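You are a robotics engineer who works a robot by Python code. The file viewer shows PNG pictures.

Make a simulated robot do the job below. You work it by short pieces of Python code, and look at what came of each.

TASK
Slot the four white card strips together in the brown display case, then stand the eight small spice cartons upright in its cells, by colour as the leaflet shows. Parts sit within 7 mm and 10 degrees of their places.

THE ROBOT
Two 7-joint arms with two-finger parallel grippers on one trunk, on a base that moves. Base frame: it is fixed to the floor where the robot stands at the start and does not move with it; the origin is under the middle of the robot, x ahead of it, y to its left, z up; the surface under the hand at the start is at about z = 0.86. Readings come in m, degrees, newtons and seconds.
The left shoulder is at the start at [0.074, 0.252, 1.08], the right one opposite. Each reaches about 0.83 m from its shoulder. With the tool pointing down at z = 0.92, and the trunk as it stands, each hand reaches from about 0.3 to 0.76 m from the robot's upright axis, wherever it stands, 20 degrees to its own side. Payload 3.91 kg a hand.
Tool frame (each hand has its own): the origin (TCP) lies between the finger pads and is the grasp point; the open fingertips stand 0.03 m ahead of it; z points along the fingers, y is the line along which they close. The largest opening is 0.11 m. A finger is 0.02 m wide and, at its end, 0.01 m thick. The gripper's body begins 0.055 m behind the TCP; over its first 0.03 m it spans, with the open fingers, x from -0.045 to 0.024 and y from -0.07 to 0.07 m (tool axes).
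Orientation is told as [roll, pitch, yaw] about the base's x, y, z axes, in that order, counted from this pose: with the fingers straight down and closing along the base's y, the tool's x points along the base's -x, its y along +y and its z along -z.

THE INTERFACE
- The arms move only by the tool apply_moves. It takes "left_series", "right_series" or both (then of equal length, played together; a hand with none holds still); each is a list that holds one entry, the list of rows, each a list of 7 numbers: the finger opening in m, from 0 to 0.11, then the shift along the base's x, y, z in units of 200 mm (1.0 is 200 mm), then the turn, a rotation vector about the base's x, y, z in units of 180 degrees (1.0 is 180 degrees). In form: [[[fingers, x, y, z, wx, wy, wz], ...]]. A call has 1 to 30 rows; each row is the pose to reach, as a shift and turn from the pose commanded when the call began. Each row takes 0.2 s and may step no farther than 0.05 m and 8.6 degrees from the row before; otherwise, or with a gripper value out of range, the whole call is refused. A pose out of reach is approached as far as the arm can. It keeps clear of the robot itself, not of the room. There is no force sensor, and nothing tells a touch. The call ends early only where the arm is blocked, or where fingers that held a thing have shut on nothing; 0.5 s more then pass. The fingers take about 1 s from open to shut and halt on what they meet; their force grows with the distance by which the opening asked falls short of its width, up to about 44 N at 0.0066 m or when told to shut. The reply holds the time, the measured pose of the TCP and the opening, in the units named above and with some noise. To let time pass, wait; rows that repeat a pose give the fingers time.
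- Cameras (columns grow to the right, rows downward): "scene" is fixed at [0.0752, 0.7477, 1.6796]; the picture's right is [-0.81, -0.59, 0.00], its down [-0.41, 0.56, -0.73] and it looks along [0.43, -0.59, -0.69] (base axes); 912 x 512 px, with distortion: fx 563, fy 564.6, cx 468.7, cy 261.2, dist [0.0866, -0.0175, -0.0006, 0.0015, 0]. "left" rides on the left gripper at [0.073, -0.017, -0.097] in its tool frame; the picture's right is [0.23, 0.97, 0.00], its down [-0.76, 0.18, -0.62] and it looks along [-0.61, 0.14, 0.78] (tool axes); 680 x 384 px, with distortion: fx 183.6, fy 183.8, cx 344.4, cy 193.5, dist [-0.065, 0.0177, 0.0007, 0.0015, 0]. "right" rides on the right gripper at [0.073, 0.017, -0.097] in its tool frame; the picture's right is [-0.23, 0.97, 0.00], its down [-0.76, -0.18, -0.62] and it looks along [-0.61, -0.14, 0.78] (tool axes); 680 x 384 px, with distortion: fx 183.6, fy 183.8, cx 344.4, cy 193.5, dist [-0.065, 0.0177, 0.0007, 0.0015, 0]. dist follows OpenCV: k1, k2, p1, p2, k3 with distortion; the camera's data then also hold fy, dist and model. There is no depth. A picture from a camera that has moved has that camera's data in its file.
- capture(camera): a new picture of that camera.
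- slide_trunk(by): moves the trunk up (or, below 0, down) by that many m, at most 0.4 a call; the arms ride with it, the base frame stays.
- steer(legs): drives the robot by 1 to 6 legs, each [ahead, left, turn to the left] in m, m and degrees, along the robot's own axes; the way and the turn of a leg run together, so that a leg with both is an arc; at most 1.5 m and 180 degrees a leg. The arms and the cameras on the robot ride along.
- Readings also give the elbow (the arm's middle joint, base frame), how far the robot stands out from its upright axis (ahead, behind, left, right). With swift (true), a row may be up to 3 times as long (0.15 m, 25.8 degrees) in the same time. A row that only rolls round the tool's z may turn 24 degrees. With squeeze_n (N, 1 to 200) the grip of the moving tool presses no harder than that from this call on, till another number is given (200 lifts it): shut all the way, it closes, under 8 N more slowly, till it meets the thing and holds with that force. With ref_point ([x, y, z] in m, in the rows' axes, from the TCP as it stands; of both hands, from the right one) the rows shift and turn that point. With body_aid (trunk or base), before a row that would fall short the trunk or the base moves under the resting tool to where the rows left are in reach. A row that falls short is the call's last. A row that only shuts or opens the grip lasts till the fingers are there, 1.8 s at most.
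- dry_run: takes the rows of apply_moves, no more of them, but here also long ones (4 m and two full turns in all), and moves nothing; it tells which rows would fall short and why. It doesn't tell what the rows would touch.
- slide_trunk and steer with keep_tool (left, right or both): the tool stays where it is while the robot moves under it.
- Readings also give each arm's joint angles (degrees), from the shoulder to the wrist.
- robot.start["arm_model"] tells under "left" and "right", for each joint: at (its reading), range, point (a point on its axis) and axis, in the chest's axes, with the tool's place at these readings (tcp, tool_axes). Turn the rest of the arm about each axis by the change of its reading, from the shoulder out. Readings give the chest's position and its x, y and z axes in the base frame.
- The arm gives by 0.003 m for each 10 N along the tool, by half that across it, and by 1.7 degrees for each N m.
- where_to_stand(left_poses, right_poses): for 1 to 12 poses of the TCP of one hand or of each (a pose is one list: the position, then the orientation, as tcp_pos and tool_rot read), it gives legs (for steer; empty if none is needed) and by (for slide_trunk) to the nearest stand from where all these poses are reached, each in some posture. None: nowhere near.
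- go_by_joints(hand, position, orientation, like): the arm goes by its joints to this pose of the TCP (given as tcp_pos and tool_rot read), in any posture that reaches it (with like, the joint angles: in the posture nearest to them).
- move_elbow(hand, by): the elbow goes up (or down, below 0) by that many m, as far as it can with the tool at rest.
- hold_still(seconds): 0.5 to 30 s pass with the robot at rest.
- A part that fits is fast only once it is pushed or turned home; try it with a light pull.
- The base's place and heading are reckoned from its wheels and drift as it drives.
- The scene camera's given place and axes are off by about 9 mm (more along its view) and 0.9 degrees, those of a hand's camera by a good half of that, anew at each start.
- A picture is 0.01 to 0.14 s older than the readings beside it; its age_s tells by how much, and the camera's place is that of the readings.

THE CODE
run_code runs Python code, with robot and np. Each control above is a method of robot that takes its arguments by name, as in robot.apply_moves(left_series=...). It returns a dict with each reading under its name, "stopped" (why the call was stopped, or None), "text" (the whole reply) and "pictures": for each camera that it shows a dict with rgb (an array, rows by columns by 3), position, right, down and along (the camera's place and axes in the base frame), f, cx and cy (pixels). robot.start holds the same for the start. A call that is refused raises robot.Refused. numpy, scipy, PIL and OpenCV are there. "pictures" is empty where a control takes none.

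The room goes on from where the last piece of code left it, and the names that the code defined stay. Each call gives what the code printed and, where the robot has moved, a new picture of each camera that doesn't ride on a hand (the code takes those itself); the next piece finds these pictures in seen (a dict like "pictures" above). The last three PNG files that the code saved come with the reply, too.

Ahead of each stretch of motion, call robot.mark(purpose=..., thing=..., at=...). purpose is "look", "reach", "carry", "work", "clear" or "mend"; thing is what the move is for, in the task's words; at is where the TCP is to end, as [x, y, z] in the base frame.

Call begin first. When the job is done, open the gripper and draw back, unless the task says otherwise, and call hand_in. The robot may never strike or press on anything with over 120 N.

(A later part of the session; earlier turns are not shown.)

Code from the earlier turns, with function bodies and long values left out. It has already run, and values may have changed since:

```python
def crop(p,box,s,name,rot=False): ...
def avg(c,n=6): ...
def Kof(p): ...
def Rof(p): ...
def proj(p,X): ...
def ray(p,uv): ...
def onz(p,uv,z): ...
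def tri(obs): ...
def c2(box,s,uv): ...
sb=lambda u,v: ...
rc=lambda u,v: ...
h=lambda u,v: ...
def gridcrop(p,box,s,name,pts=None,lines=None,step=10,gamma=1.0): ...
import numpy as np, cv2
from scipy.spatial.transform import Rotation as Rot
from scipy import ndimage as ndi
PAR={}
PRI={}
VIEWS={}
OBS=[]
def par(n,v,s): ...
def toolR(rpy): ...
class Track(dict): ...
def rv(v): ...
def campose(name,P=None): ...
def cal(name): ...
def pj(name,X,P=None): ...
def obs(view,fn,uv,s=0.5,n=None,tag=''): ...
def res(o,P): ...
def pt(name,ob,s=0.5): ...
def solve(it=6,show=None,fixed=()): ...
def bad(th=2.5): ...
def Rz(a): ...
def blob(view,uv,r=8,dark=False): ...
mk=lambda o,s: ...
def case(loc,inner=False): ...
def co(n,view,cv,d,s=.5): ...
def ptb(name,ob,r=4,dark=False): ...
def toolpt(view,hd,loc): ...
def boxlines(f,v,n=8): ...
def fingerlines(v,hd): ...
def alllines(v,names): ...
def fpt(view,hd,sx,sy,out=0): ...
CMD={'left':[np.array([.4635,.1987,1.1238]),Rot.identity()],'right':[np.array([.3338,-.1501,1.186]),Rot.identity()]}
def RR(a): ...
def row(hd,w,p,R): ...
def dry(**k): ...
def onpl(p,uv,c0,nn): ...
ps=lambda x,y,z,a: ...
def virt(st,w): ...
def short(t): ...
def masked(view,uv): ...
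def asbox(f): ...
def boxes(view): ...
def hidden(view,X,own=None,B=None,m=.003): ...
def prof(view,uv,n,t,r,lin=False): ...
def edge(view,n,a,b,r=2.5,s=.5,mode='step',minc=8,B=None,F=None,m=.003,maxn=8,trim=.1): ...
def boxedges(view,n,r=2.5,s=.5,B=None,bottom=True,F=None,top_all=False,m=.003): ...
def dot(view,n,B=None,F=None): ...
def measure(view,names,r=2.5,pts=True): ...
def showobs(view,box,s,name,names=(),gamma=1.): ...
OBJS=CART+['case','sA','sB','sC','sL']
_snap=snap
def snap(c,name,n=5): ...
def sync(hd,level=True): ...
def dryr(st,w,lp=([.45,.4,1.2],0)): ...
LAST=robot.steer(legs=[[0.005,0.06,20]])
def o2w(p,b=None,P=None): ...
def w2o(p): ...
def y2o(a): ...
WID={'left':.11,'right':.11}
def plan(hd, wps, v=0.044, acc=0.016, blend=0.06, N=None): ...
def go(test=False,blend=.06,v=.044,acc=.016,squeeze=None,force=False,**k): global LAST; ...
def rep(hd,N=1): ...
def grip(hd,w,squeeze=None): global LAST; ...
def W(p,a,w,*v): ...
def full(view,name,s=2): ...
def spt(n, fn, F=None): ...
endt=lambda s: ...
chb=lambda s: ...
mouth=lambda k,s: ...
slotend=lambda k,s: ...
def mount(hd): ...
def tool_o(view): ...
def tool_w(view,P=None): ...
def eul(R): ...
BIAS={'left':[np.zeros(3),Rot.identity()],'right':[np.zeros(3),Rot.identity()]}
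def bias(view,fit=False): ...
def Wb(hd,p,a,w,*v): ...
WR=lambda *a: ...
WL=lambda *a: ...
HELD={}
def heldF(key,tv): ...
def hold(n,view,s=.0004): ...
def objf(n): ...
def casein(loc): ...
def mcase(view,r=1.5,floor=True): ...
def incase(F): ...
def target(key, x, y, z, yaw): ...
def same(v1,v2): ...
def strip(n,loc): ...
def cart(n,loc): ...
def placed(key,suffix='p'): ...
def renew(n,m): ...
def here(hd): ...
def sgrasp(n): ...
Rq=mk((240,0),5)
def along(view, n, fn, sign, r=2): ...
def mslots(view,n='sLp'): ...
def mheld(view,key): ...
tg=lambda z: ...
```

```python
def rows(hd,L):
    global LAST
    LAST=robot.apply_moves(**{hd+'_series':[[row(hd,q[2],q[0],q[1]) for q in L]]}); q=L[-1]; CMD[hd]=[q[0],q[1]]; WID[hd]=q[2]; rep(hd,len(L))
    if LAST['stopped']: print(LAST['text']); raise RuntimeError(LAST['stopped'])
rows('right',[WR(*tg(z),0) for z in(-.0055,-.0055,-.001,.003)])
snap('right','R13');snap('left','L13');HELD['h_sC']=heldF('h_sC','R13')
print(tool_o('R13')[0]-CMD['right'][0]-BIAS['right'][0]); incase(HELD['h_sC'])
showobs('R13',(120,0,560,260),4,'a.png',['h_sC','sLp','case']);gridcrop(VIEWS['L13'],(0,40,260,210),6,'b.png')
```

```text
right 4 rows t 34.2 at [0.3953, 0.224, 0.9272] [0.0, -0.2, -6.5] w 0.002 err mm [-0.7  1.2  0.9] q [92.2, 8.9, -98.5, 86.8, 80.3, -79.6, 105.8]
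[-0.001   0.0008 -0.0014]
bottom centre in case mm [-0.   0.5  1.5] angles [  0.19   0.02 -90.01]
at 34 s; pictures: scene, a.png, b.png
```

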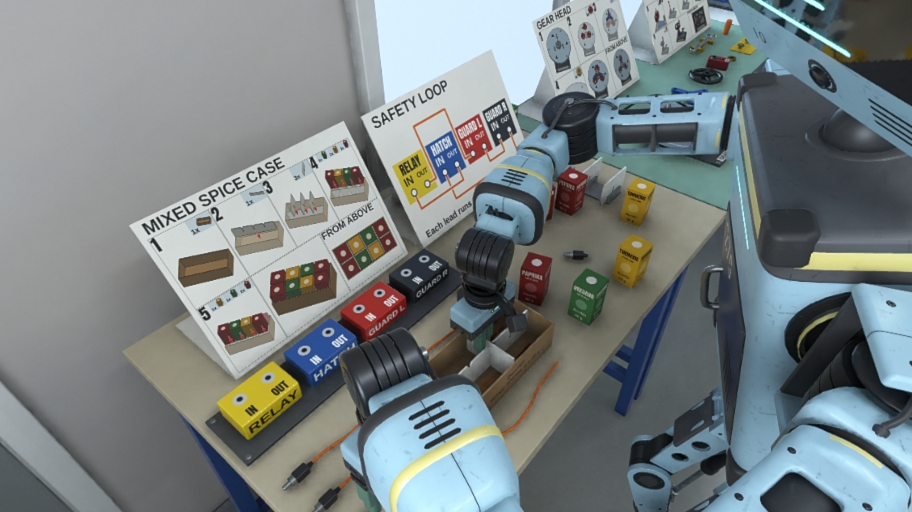

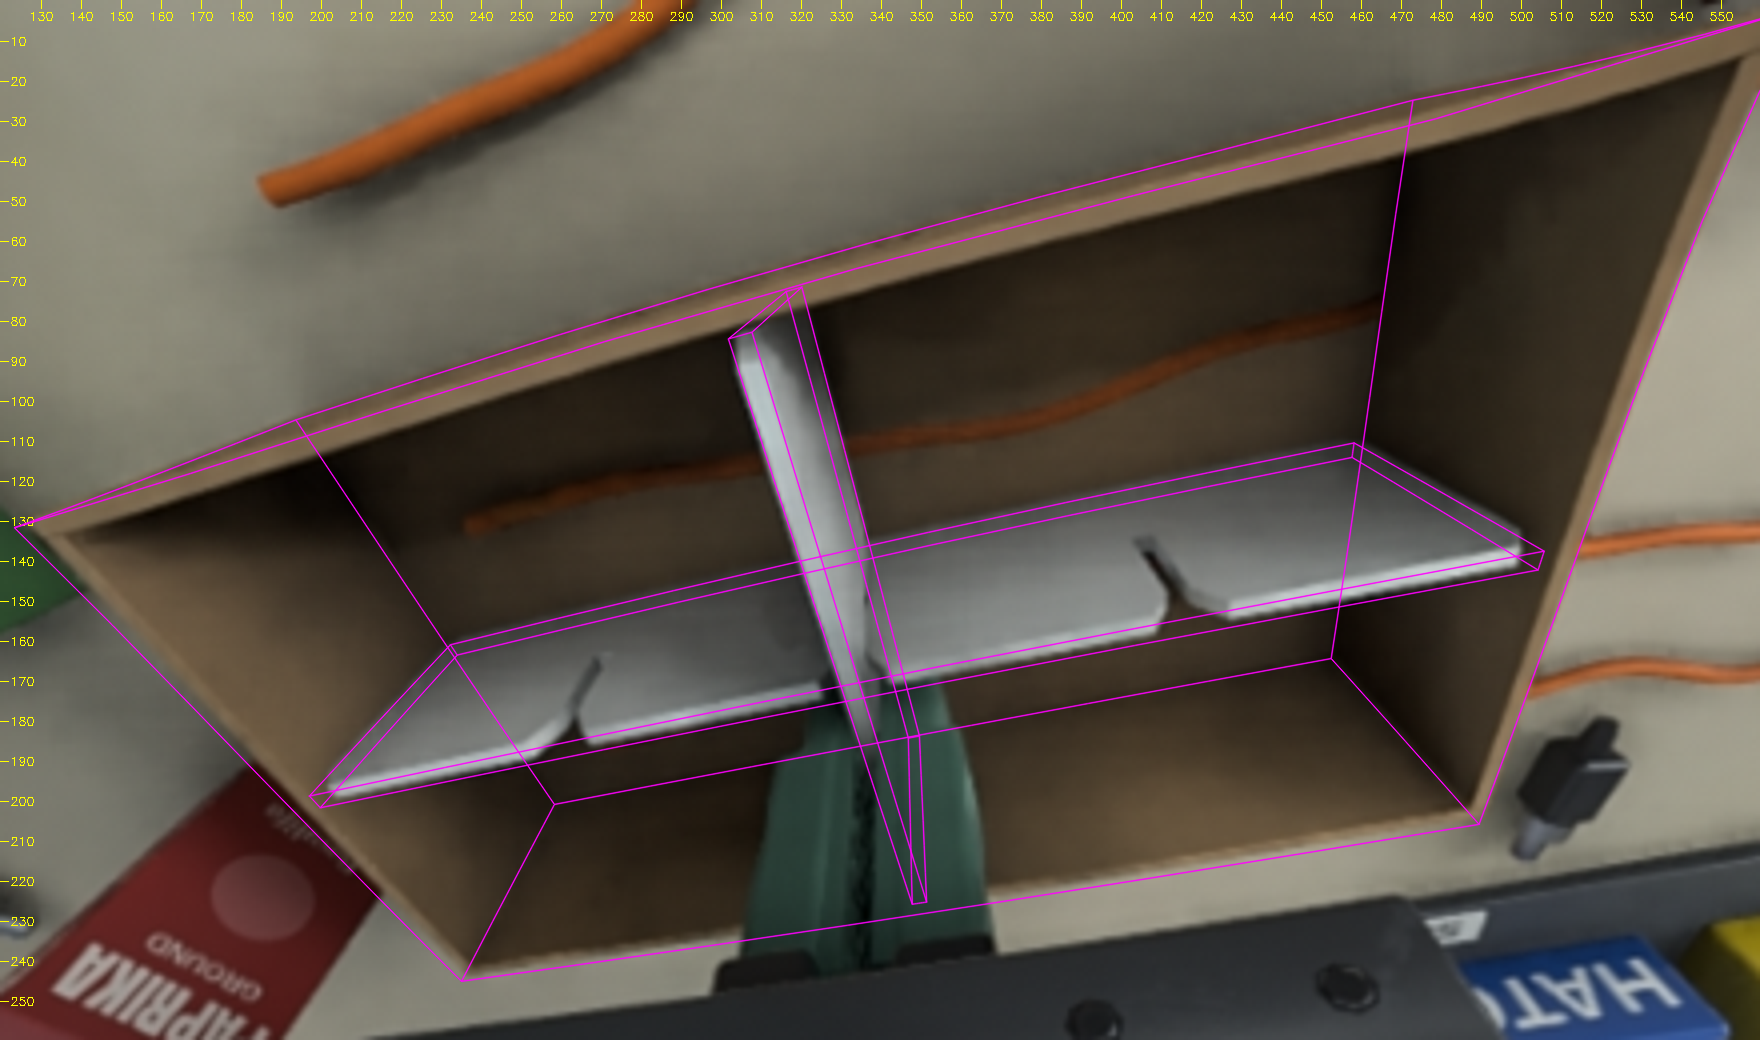

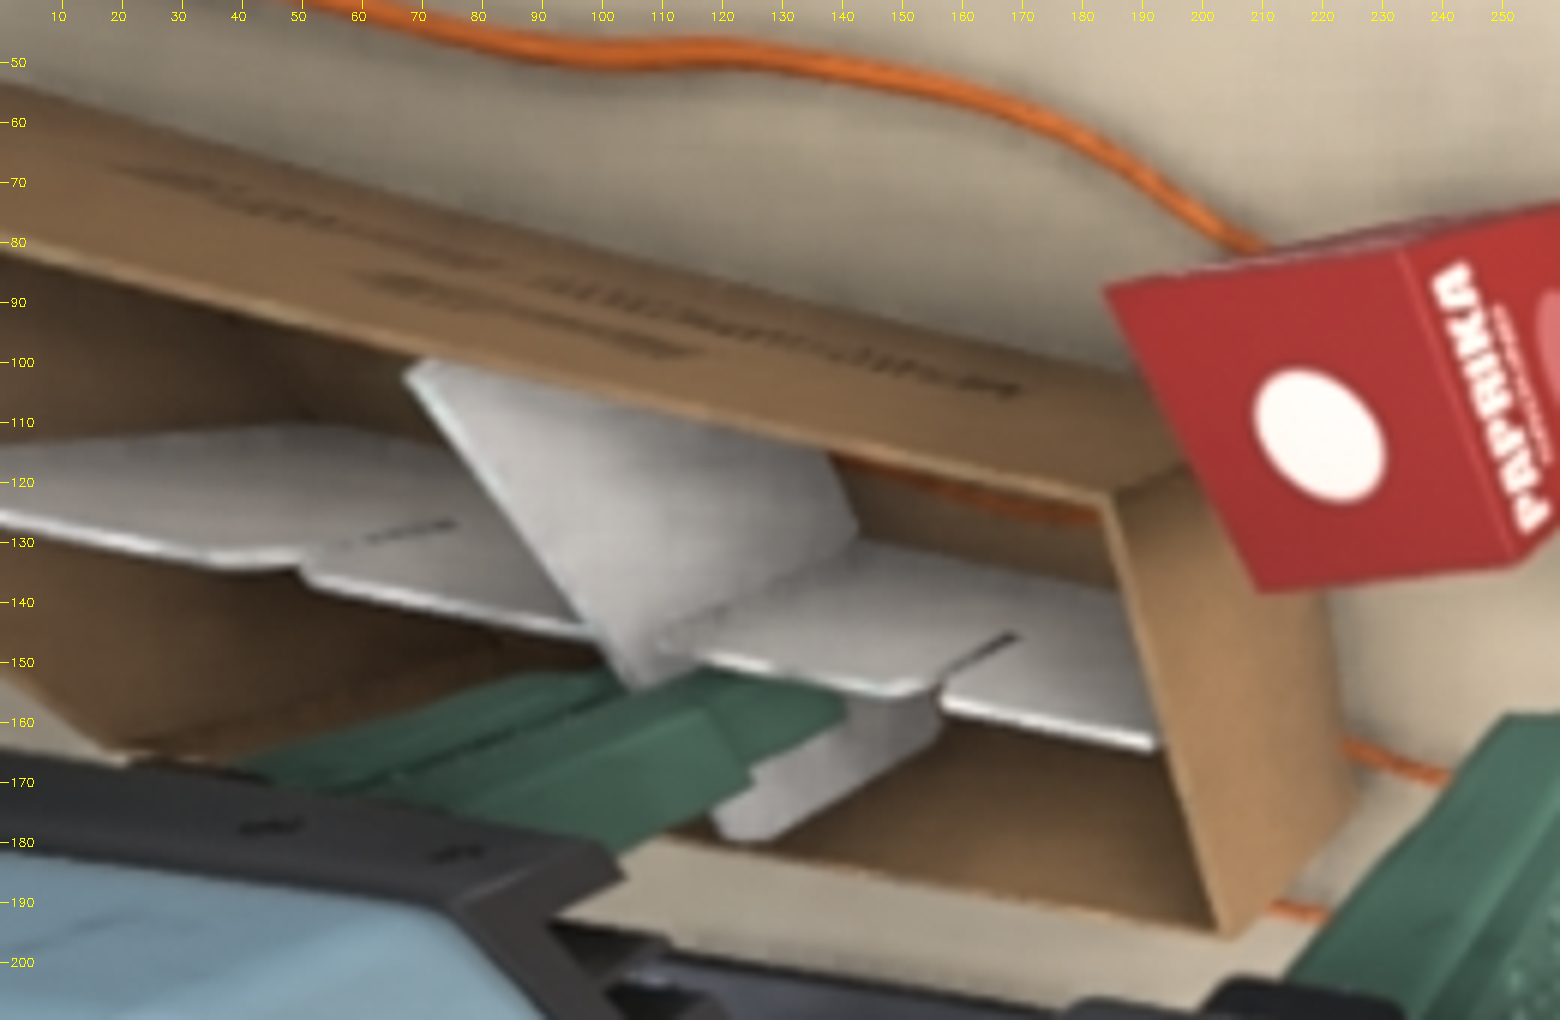

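```python
rows('right',[WR(*tg(-.0015),0)])
HELD['h_sC']=heldF('h_sC','R12');placed('h_sC');renew('sLp','sLq')
robot.mark(purpose='clear',thing='first short white card strip',at=list(w2o(tg(.1)[0])))
grip('right',.016)
BIAS['right']=[np.array([.0003,-.0009,.0006]),Rot.from_rotvec([0,0,0],degrees=True)]
def fetch(n,thing,v):
    g=sgrasp(n); p=here('right')
    robot.mark(purpose='reach',thing=thing,at=list(w2o(g)))
    go(right=[WR(p+[0,0,.04],-6.1,.022,.022),WR([p[0],p[1],1.025],-6.1,.025),WR([.47,-.05,1.03],40,.025),WR([g[0],g[1],1.03],85.2,.025),WR(g,85.2,.02,.028)],blend=[.005,.04,.1,.035])
    grip('right',0.0,30)
    snap('right','R'+v);snap('left','L'+v);hold(n,'R'+v);print(tool_w('R'+v)[0]-g,eul(tool_w('R'+v)[1]))
fetch('sB','second short white card strip','14')
showobs('R14',(240,0,560,260),5,'a.png',['h_sB','sA']);showobs('L14',(0,70,260,200),6,'b.png',['sLq','sCp'])
```

```text
right 1 rows t 34.7 at [0.3967, 0.2219, 0.9246] [0.0, -0.1, -6.5] w 0.002 err mm [ 0.7 -0.9  2.8] q [91.8, 8.9, -98.6, 86.5, 80.1, -79.4, 105.6]
right 1 rows t 35.3 at [0.3958, 0.2225, 0.9231] [-0.1, -0.1, -6.5] w 0.0162 err mm [-0.2 -0.3  1.3] q [91.7, 8.9, -98.7, 86.5, 80.1, -79.3, 105.6]
right 22 rows t 40.1 at [0.4743, -0.3492, 0.9252] [0.0, 0.0, 84.8] w 0.0197 err mm [-0.7 -0.2  0.8] q [90.8, 93.7, -100.3, 106.2, 84.1, -68.5, -51.3]
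right 1 rows t 41.0 at [0.4743, -0.3492, 0.9251] [0.0, 0.0, 84.8] w 0.0026 err mm [-0.7 -0.2  0.7] q [90.7, 93.7, -100.3, 106.2, 84.1, -68.4, -51.3]
h_sB [0.0192 0.0008 0.0033]
[ 0.0008 -0.0009  0.0016] [-0.0114  0.0267 84.9599]
at 41 s; pictures: scene, a.png, b.png
```

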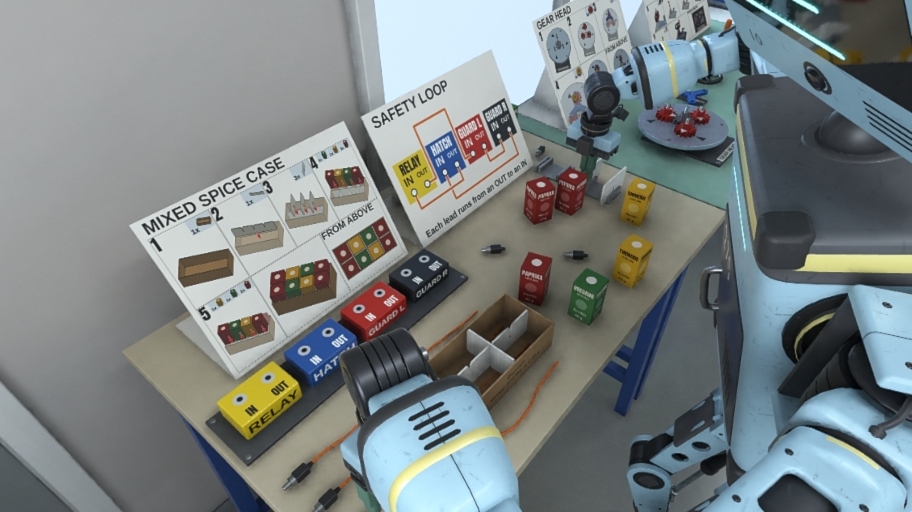

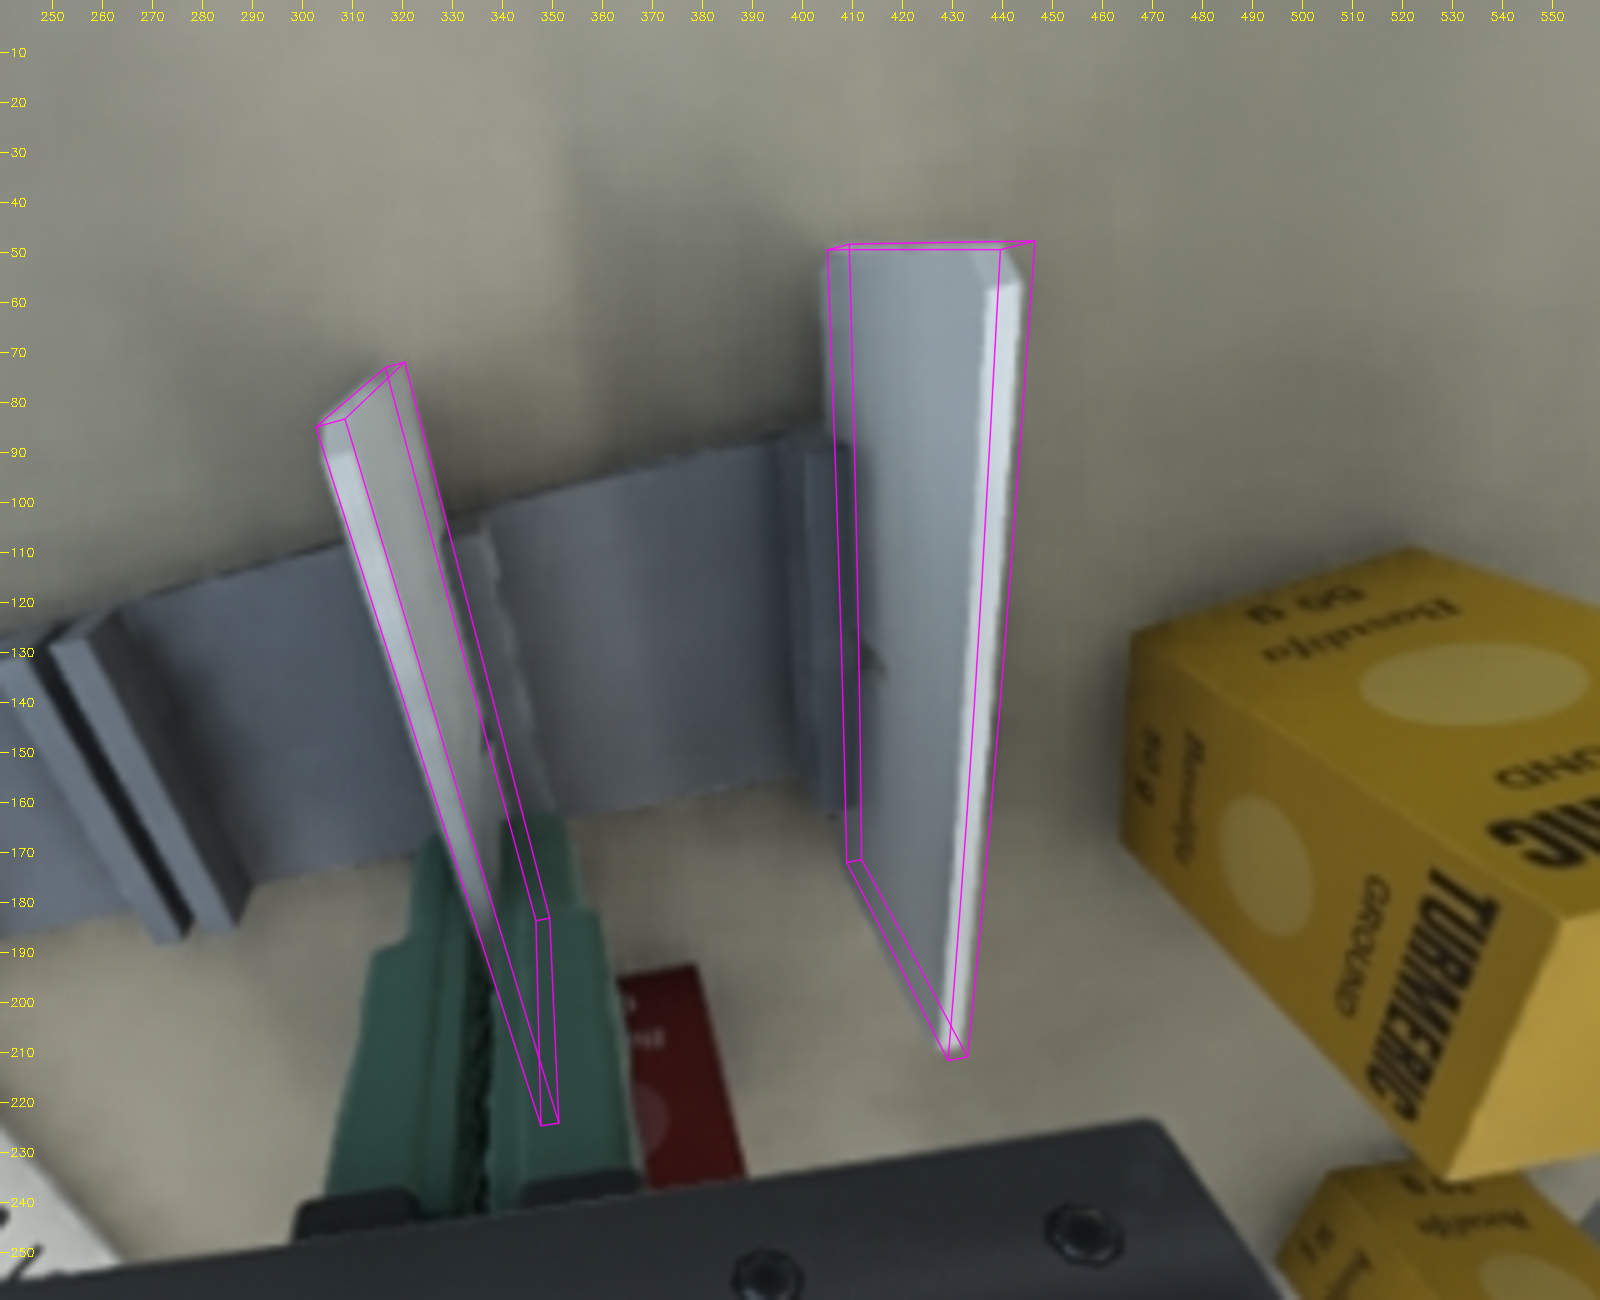

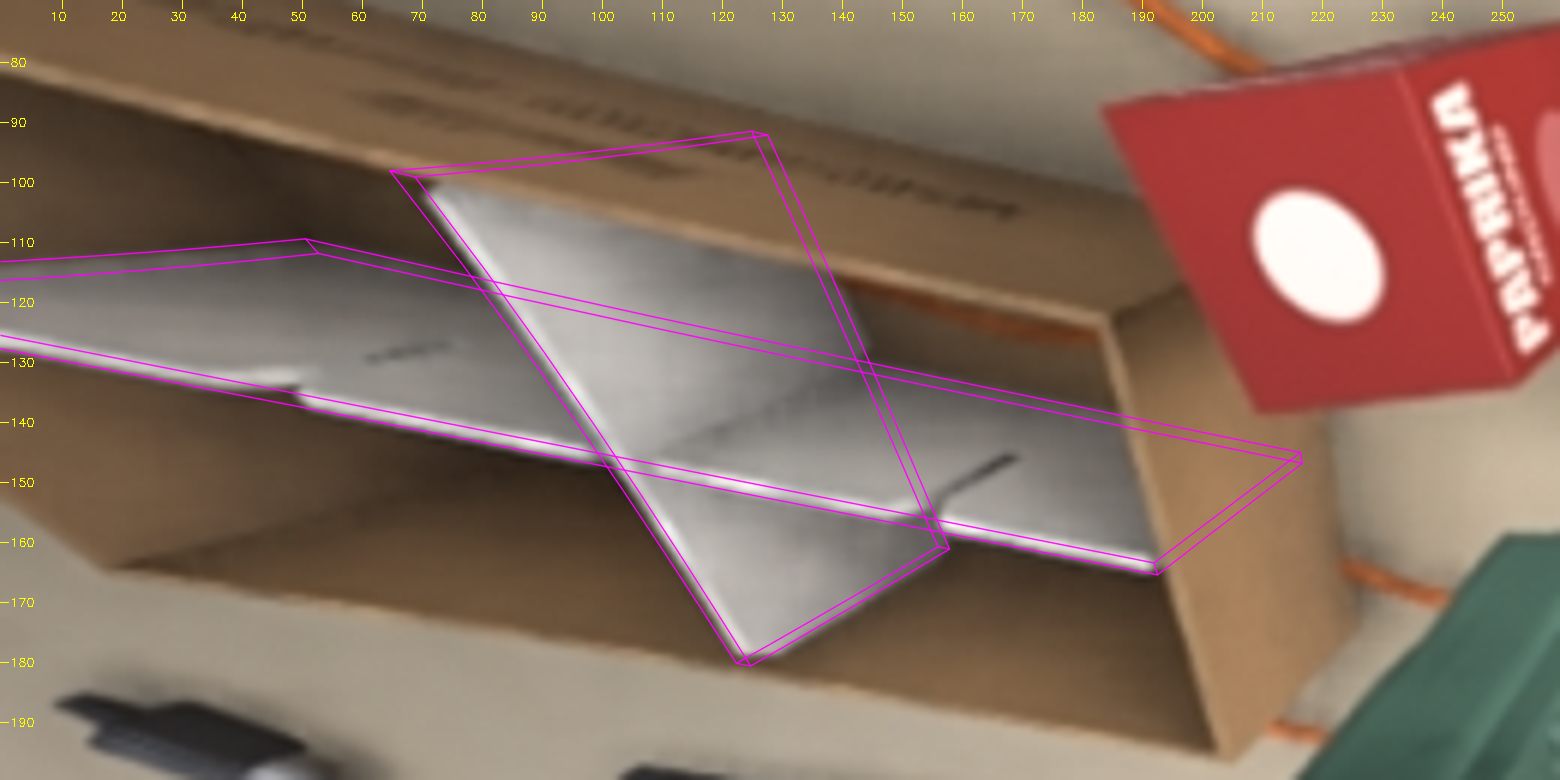

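```python
obs('R14',spt('h_sB',endt(-1),HELD['h_sB']),Rq(336,455),.4,tag='m')
obs('R14',spt('sA',endt(-1)),Rq(1004,286),.4,tag='m');obs('R14',spt('sA',endt(1)),Rq(950,1050),.4,tag='m')
measure('R14',['sA','Y1'],2.5,pts=False)
solve(2,['h_sB'])
def bring(n,k,thing,v):
    key='h_'+n; g=here('right'); ph,Rh=target(key,.0004,k*.055,.069,-90)
    robot.mark(purpose='carry',thing=thing,at=list(w2o(ph-[0,0,.069])))
    go(right=[WR(g+[0,0,.03],85.2,0,.022),WR([g[0],g[1],1.068],85.2,0),WR([.46,-.05,1.06],38,0),WR([ph[0],ph[1],1.04],Rh,0),WR(ph,Rh,0,.022)],blend=[.01,.035,.1,.035])
    snap('right','R'+v);snap('left','L'+v);HELD[key]=heldF(key,'R'+v)
    S=[n for n in OBJS if n[0]=='s' and len(n)>2]
    mcase('R'+v);mcase('L'+v);measure('R'+v,S+['R3','R4'],2);measure('L'+v,S+['R4'],2,pts=False);mslots('R'+v,'sLq');mheld('R'+v,key);mheld('L'+v,key)
    solve(2,[key,'sLq','case','v_R'+v,'v_L'+v]); incase(objf('sLq')); incase(HELD[key]); bias('R'+v,True)
    showobs('R'+v,(150,0,530,260),5,'a.png',[key]+S);showobs('L'+v,(0,40,260,230),6,'b.png',[key]+S)
bring('sB',1,'second short white card strip','15')
```

```text
R14 {'sA': 8, 'Y1': 146}
cost/n 0.27 2887
h_sB [ 0.0193 -0.0001  0.0024 -0.      0.0002 -0.0007] +- [0.0004 0.0002 0.0018 0.003  0.004  0.0028]
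right 22 rows t 45.9 at [0.4028, 0.2779, 0.9952] [-0.1, -0.1, -6.4] w 0.0026 err mm [0.7 0.2 1.8] q [98.0, 0.1, -94.6, 75.4, 87.1, -84.6, 101.8]
R15 case [12, 12, 6, 6, 3, 10, 7, 3, 11, 10, 3]
L15 case [7, 5, 6, 3, 0, 0, 0, 0, 0, 6, 8, 0]
R15 {'sCp': 7, 'sLq': 7, 'R3': 130, 'R4': 14, 'pts': 1}
L15 {'sCp': 2, 'sLq': 2, 'R4': 130}
[-0.95, -0.43, -1.22, -0.7, -0.78, -1.16, 0, -1.78]
R15 h_sB 14
L15 h_sB 8
cost/n 0.29 3132
h_sB [ 0.0192 -0.      0.0029 -0.0014 -0.0001 -0.0022] +- [0.0003 0.0001 0.0017 0.0025 0.0037 0.0025]
sLq [ 0.3761  0.2255 -6.0278  0.    ] +- [0.0006 0.0004 0.2105 0.0089]
case [ 0.3754  0.2262 -6.0047] +- [0.0004 0.0003 0.0594]
v_R15 [ 0.0001 -0.0002  0.0001  0.0007  0.0003  0.0004] +- [0.0003 0.0003 0.0002 0.0008 0.0007 0.0007]
v_L15 [-0.0003 -0.     -0.0004  0.0005 -0.0006 -0.0006] +- [0.0003 0.0003 0.0003 0.0009 0.0008 0.0007]
bottom centre in case mm [ 0.8 -0.6  0. ] angles [-0.    0.   -0.02]
bottom centre in case mm [ 1.2 54.9 69.4] angles [  0.17   0.12 -89.83]
bias right [ 0.7 -1.2  1.4] [ 0.03 -0.16  0.06]
at 46 s; pictures: scene, a.png, b.png
```

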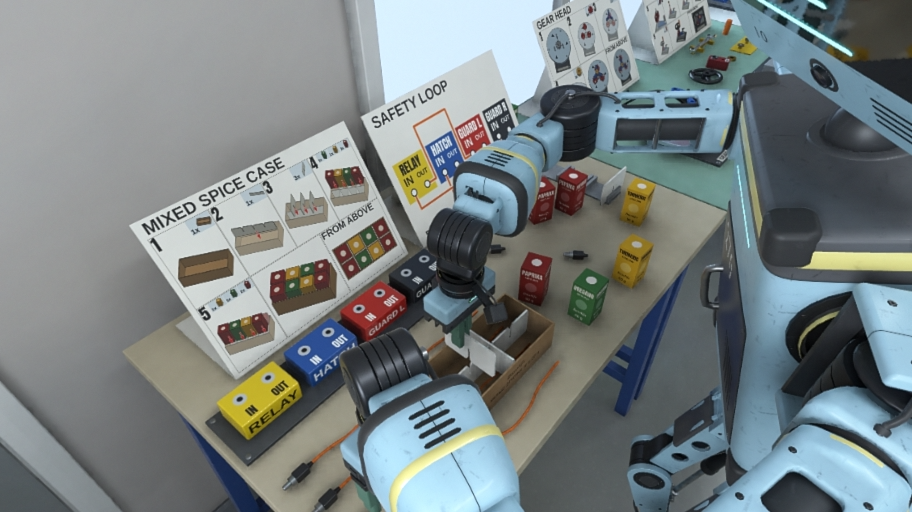

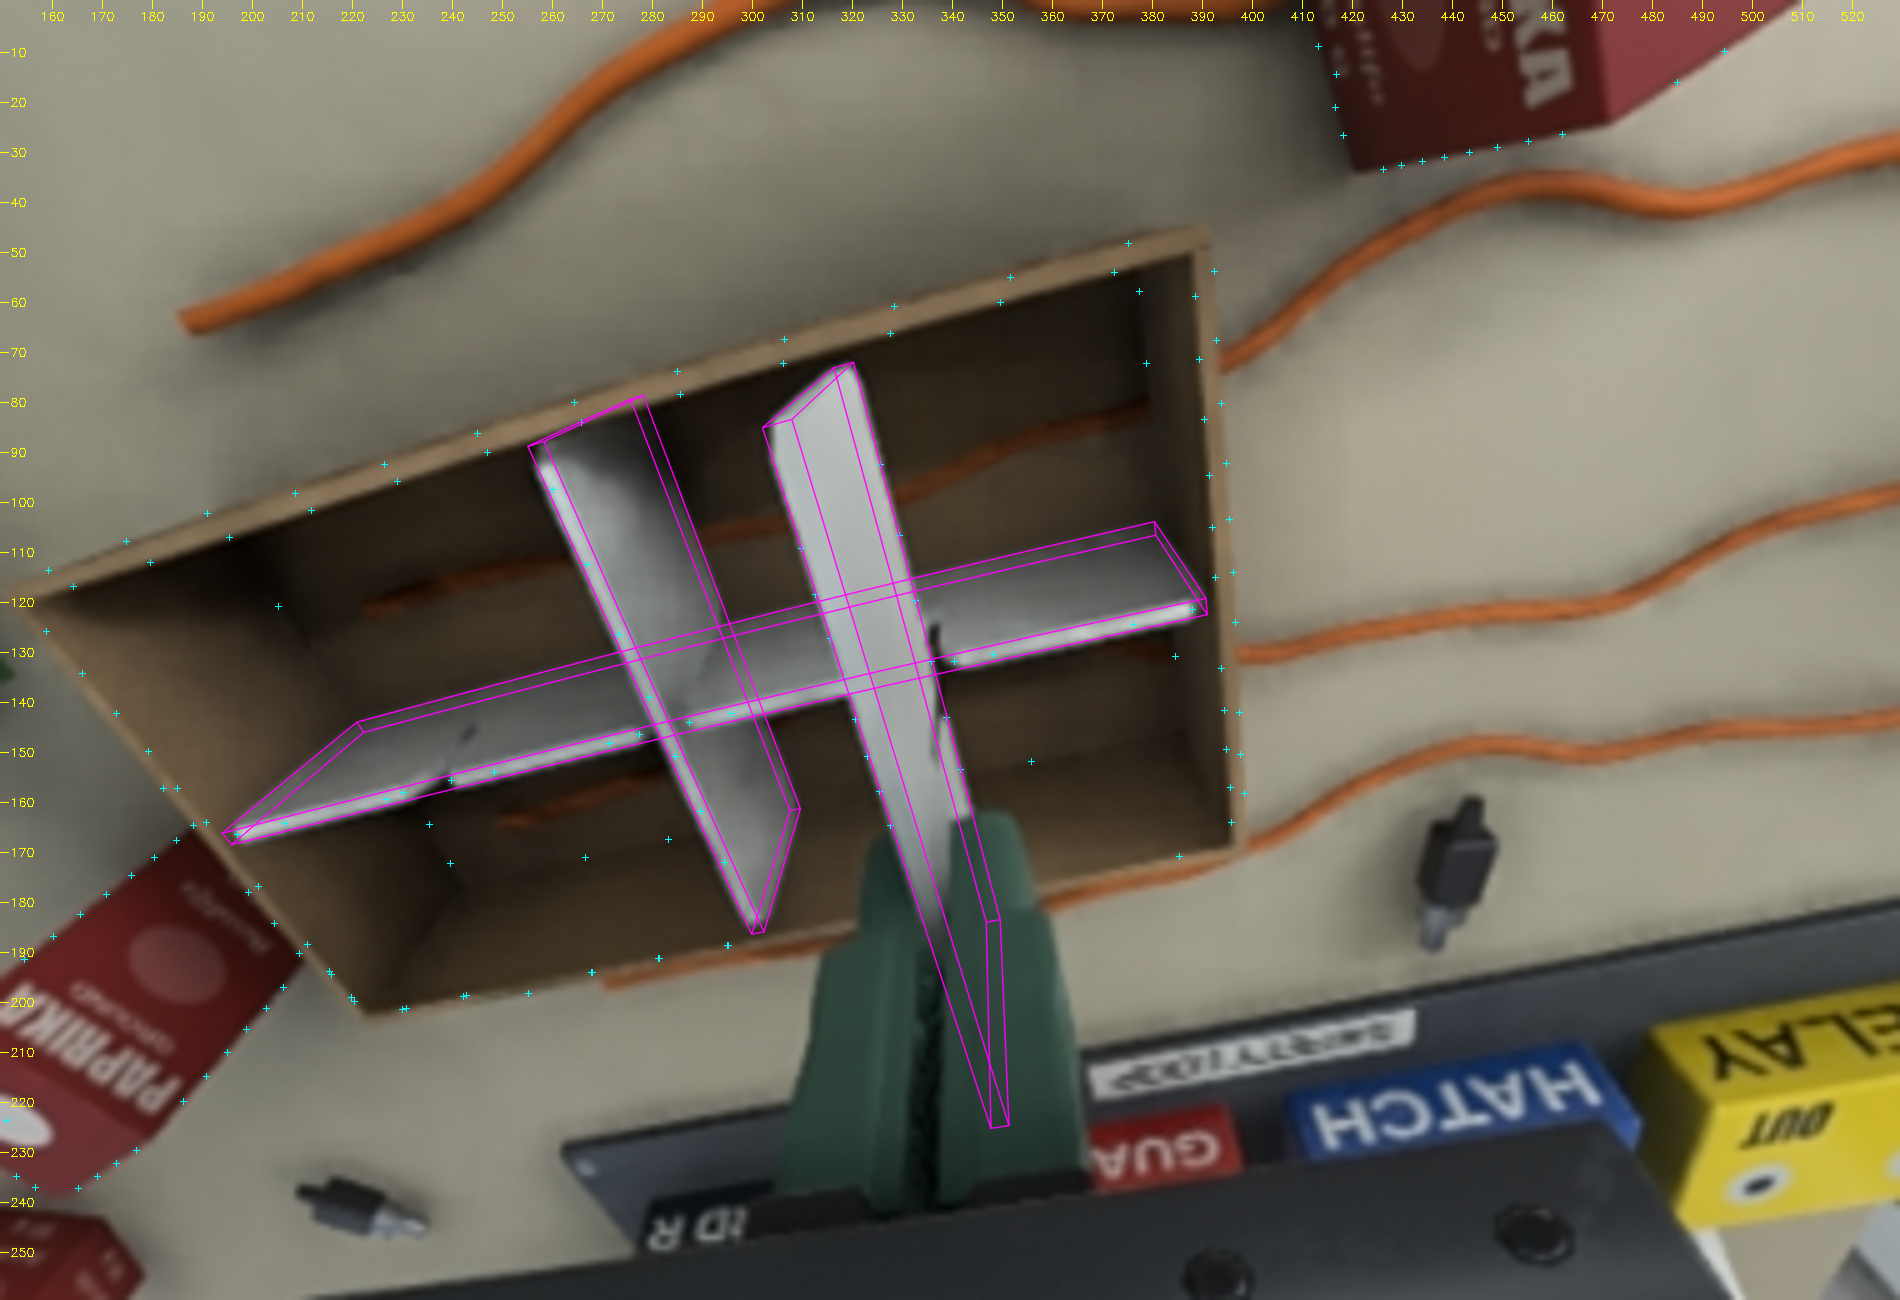

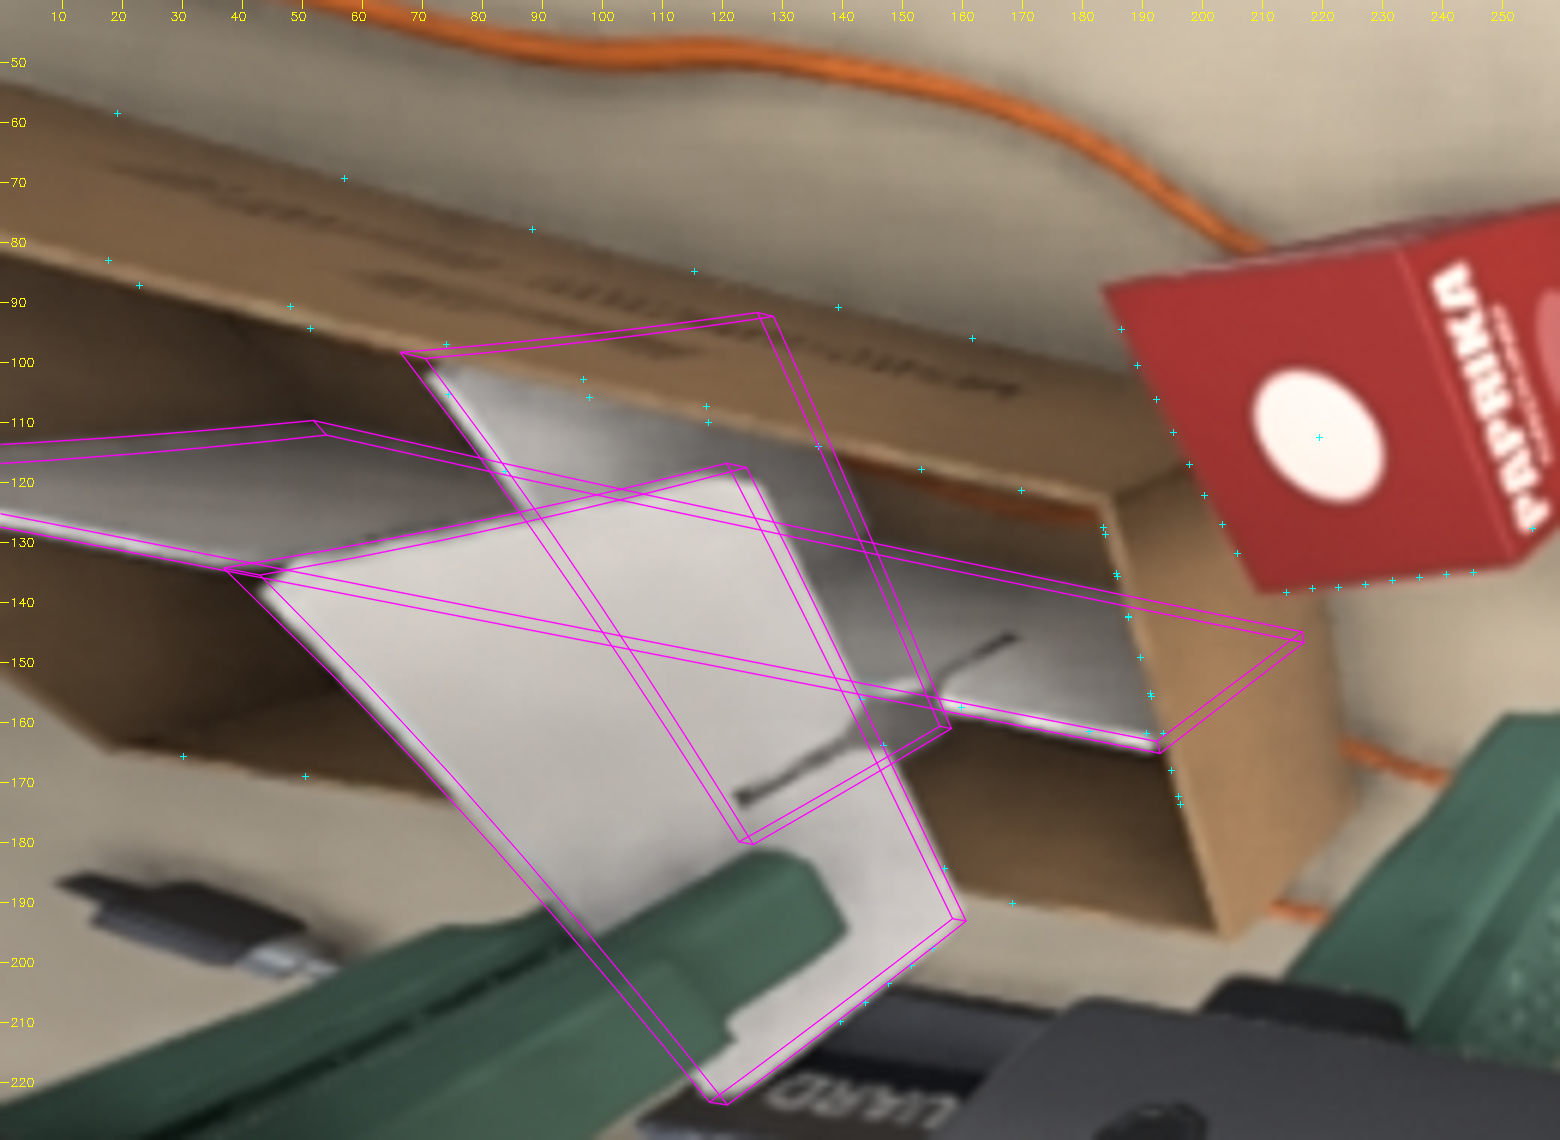

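```python
def slot(n,x,y,thing,v):
    key='h_'+n; tg=lambda z:target(key,x,y,z,-90.05)
    robot.mark(purpose='work',thing=thing,at=list(w2o(tg(0)[0])))
    go(right=[WR(*tg(.062),0,.007),WR(*tg(.05),0,.009),WR(*tg(-.003),0,.01)],acc=.007,blend=.002)
    snap('right','R'+v);snap('left','L'+v);HELD[key]=heldF(key,'R'+v)
    print(tool_o('R'+v)[0]-CMD['right'][0]-BIAS['right'][0]); incase(HELD[key])
    showobs('R'+v,(80,0,560,260),4,'a.png',[key,'sLq','case']);gridcrop(VIEWS['L'+v],(0,40,260,210),5,'b.png')
slot('sB',.0008,.0541,'second short white card strip','16')
```

```text
right 9 rows t 48.0 at [0.4017, 0.2765, 0.9248] [-0.2, 0.2, -6.6] w 0.0026 err mm [-0.1 -0.5  3.8] q [91.9, -1.2, -98.7, 71.5, 83.0, -79.0, 100.6]
[-0.0025  0.0017  0.0021]
bottom centre in case mm [-2.  55.5 -0.9] angles [ -0.13  -0.02 -90.18]
at 48 s; pictures: scene, a.png, b.png
```

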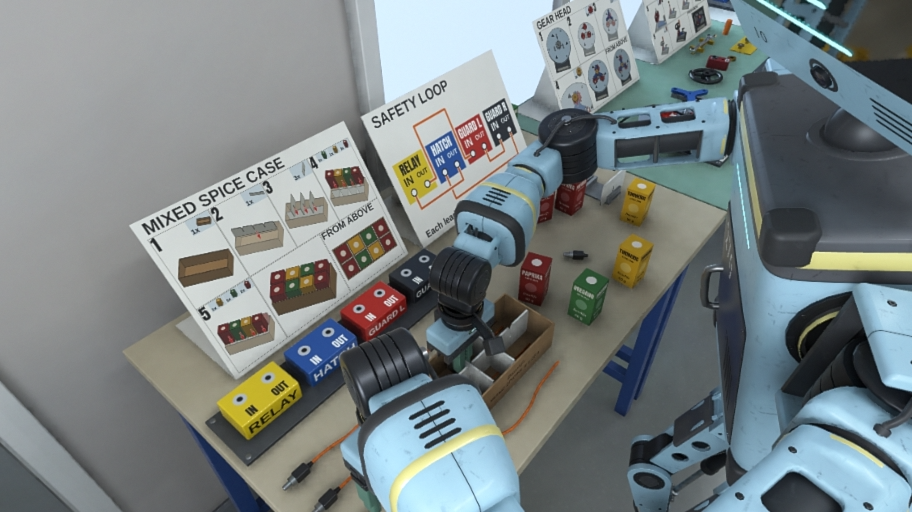

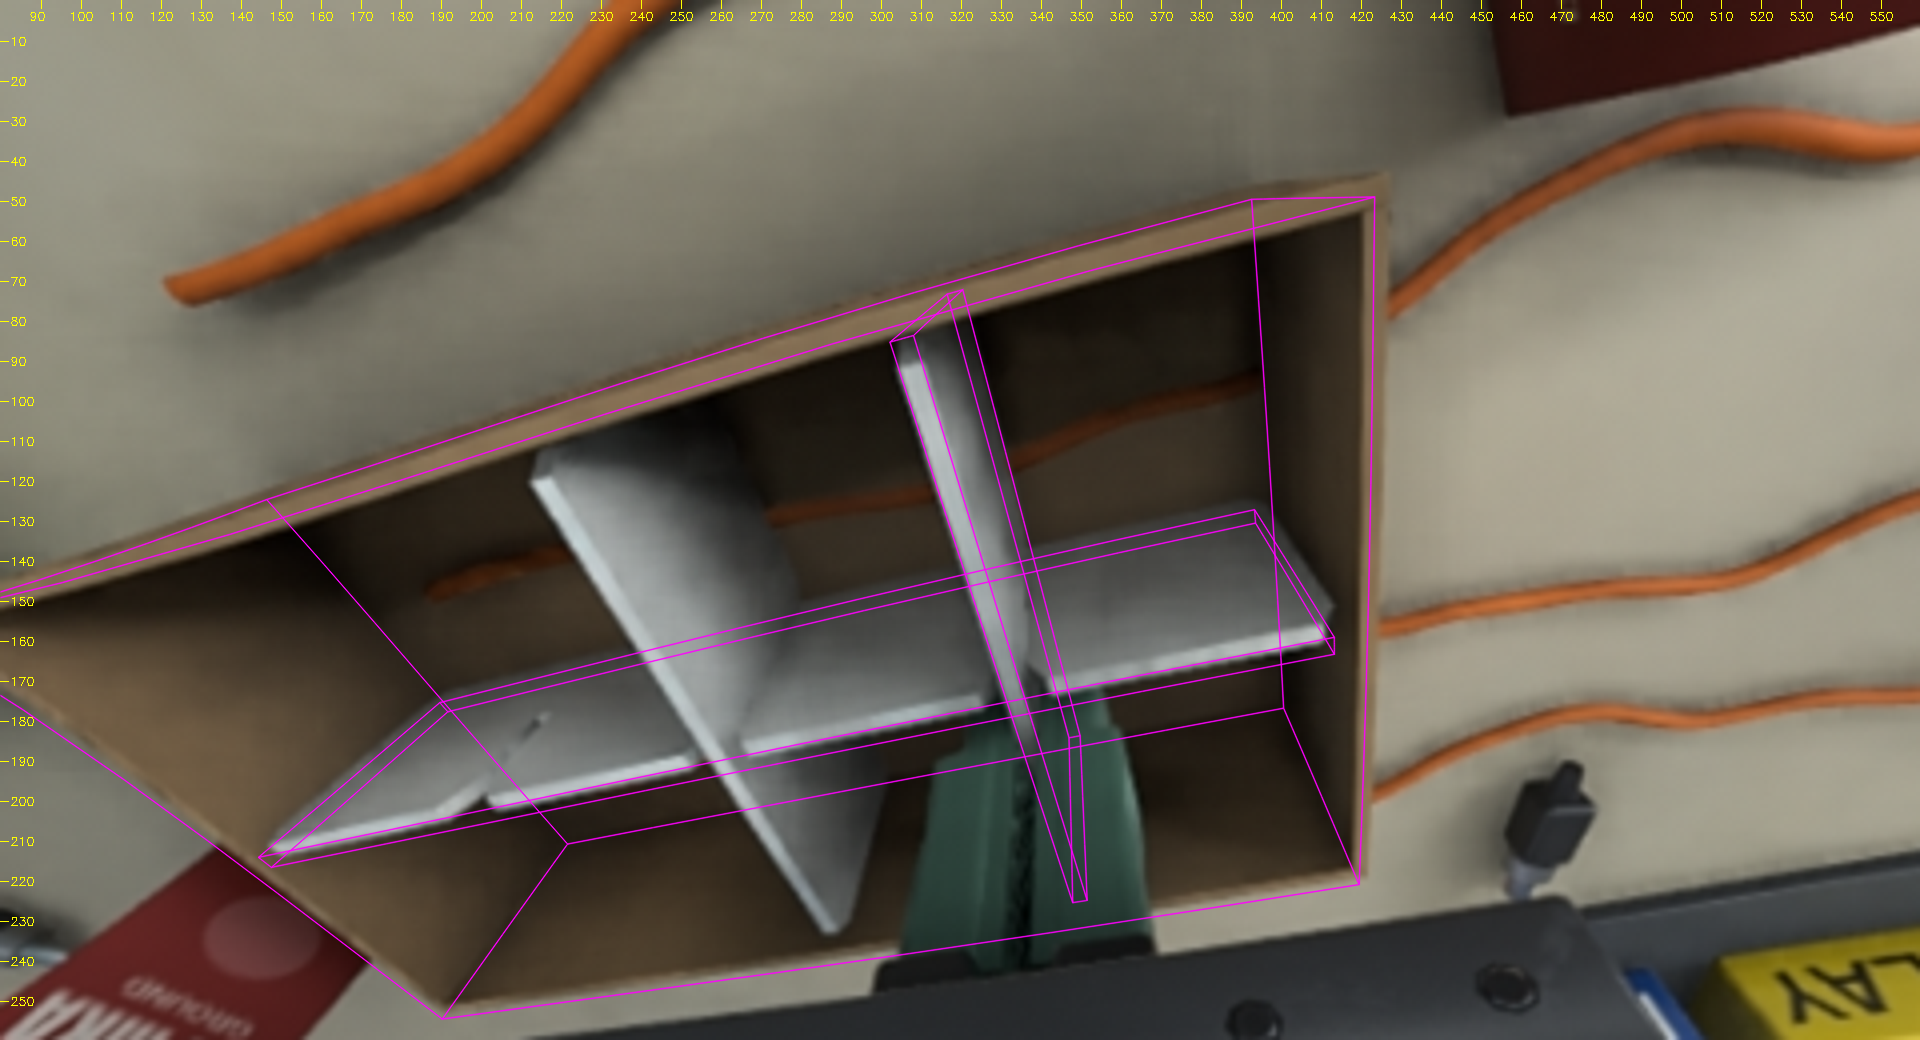

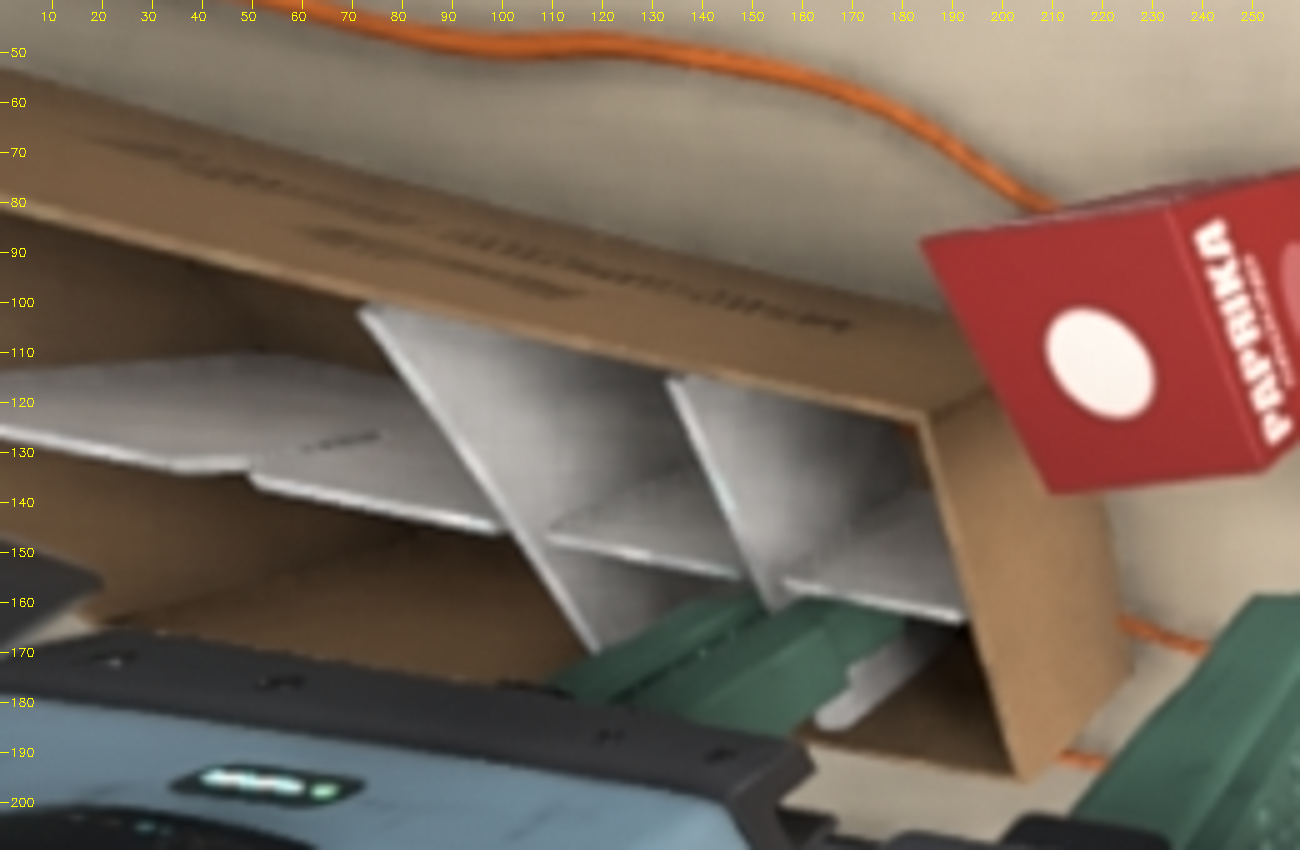

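```python
for k in PRI:
    if k.startswith('v_'): PRI[k][1][:]=[.0007]*3+[.0015]*3
def snap(c,name,n=4):
    p=_snap(c,name,n); p['objs']=list(OBJS)
    if c!='scene': PRI['v_'+name][1][:]=[.0007]*3+[.0015]*3
    return p
def setplaced(key,k):
    n=placed(key); s=PAR['sLq']; c=s[:2]+(Rz(s[2])@[0,k*.0549,0])[:2]; par(n,[c[0],c[1],s[2]-90,0],[.001,.001,1,.01])
setplaced('h_sB',1)
robot.mark(purpose='clear',thing='second short white card strip',at=list(CMD['right'][0]+[0,0,.1]))
grip('right',.016)
B0=lambda:[np.array([.0003,-.0008,.0008]),Rot.identity()]
BIAS['right']=B0()
fetch('sA','third short white card strip','17')
showobs('R17',(240,0,560,260),5,'a.png',['h_sA','Y1']);showobs('L17',(0,70,260,200),6,'b.png',['sLq','sCp','sBp','case'])
```

```text
right 1 rows t 48.6 at [0.4016, 0.276, 0.9221] [-0.2, 0.2, -6.6] w 0.0165 err mm [-0.2 -1.   1.1] q [91.8, -1.2, -98.9, 71.5, 82.8, -78.8, 100.7]
right 23 rows t 53.6 at [0.4106, -0.3442, 0.9247] [-0.1, -0.2, 84.8] w 0.0201 err mm [ 0.2 -1.   0.5] q [94.7, 102.3, -107.3, 119.0, 78.9, -67.5, -46.4]
right 1 rows t 54.5 at [0.4106, -0.3443, 0.9245] [-0.1, -0.2, 84.8] w 0.0023 err mm [ 0.2 -1.1  0.3] q [94.7, 102.4, -107.3, 119.0, 78.9, -67.5, -46.4]
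h_sA [0.0204 0.0002 0.0013]
[ 0.0003  0.0004 -0.0004] [-0.0375 -0.0087 85.0535]
at 55 s; pictures: scene, a.png, b.png
```

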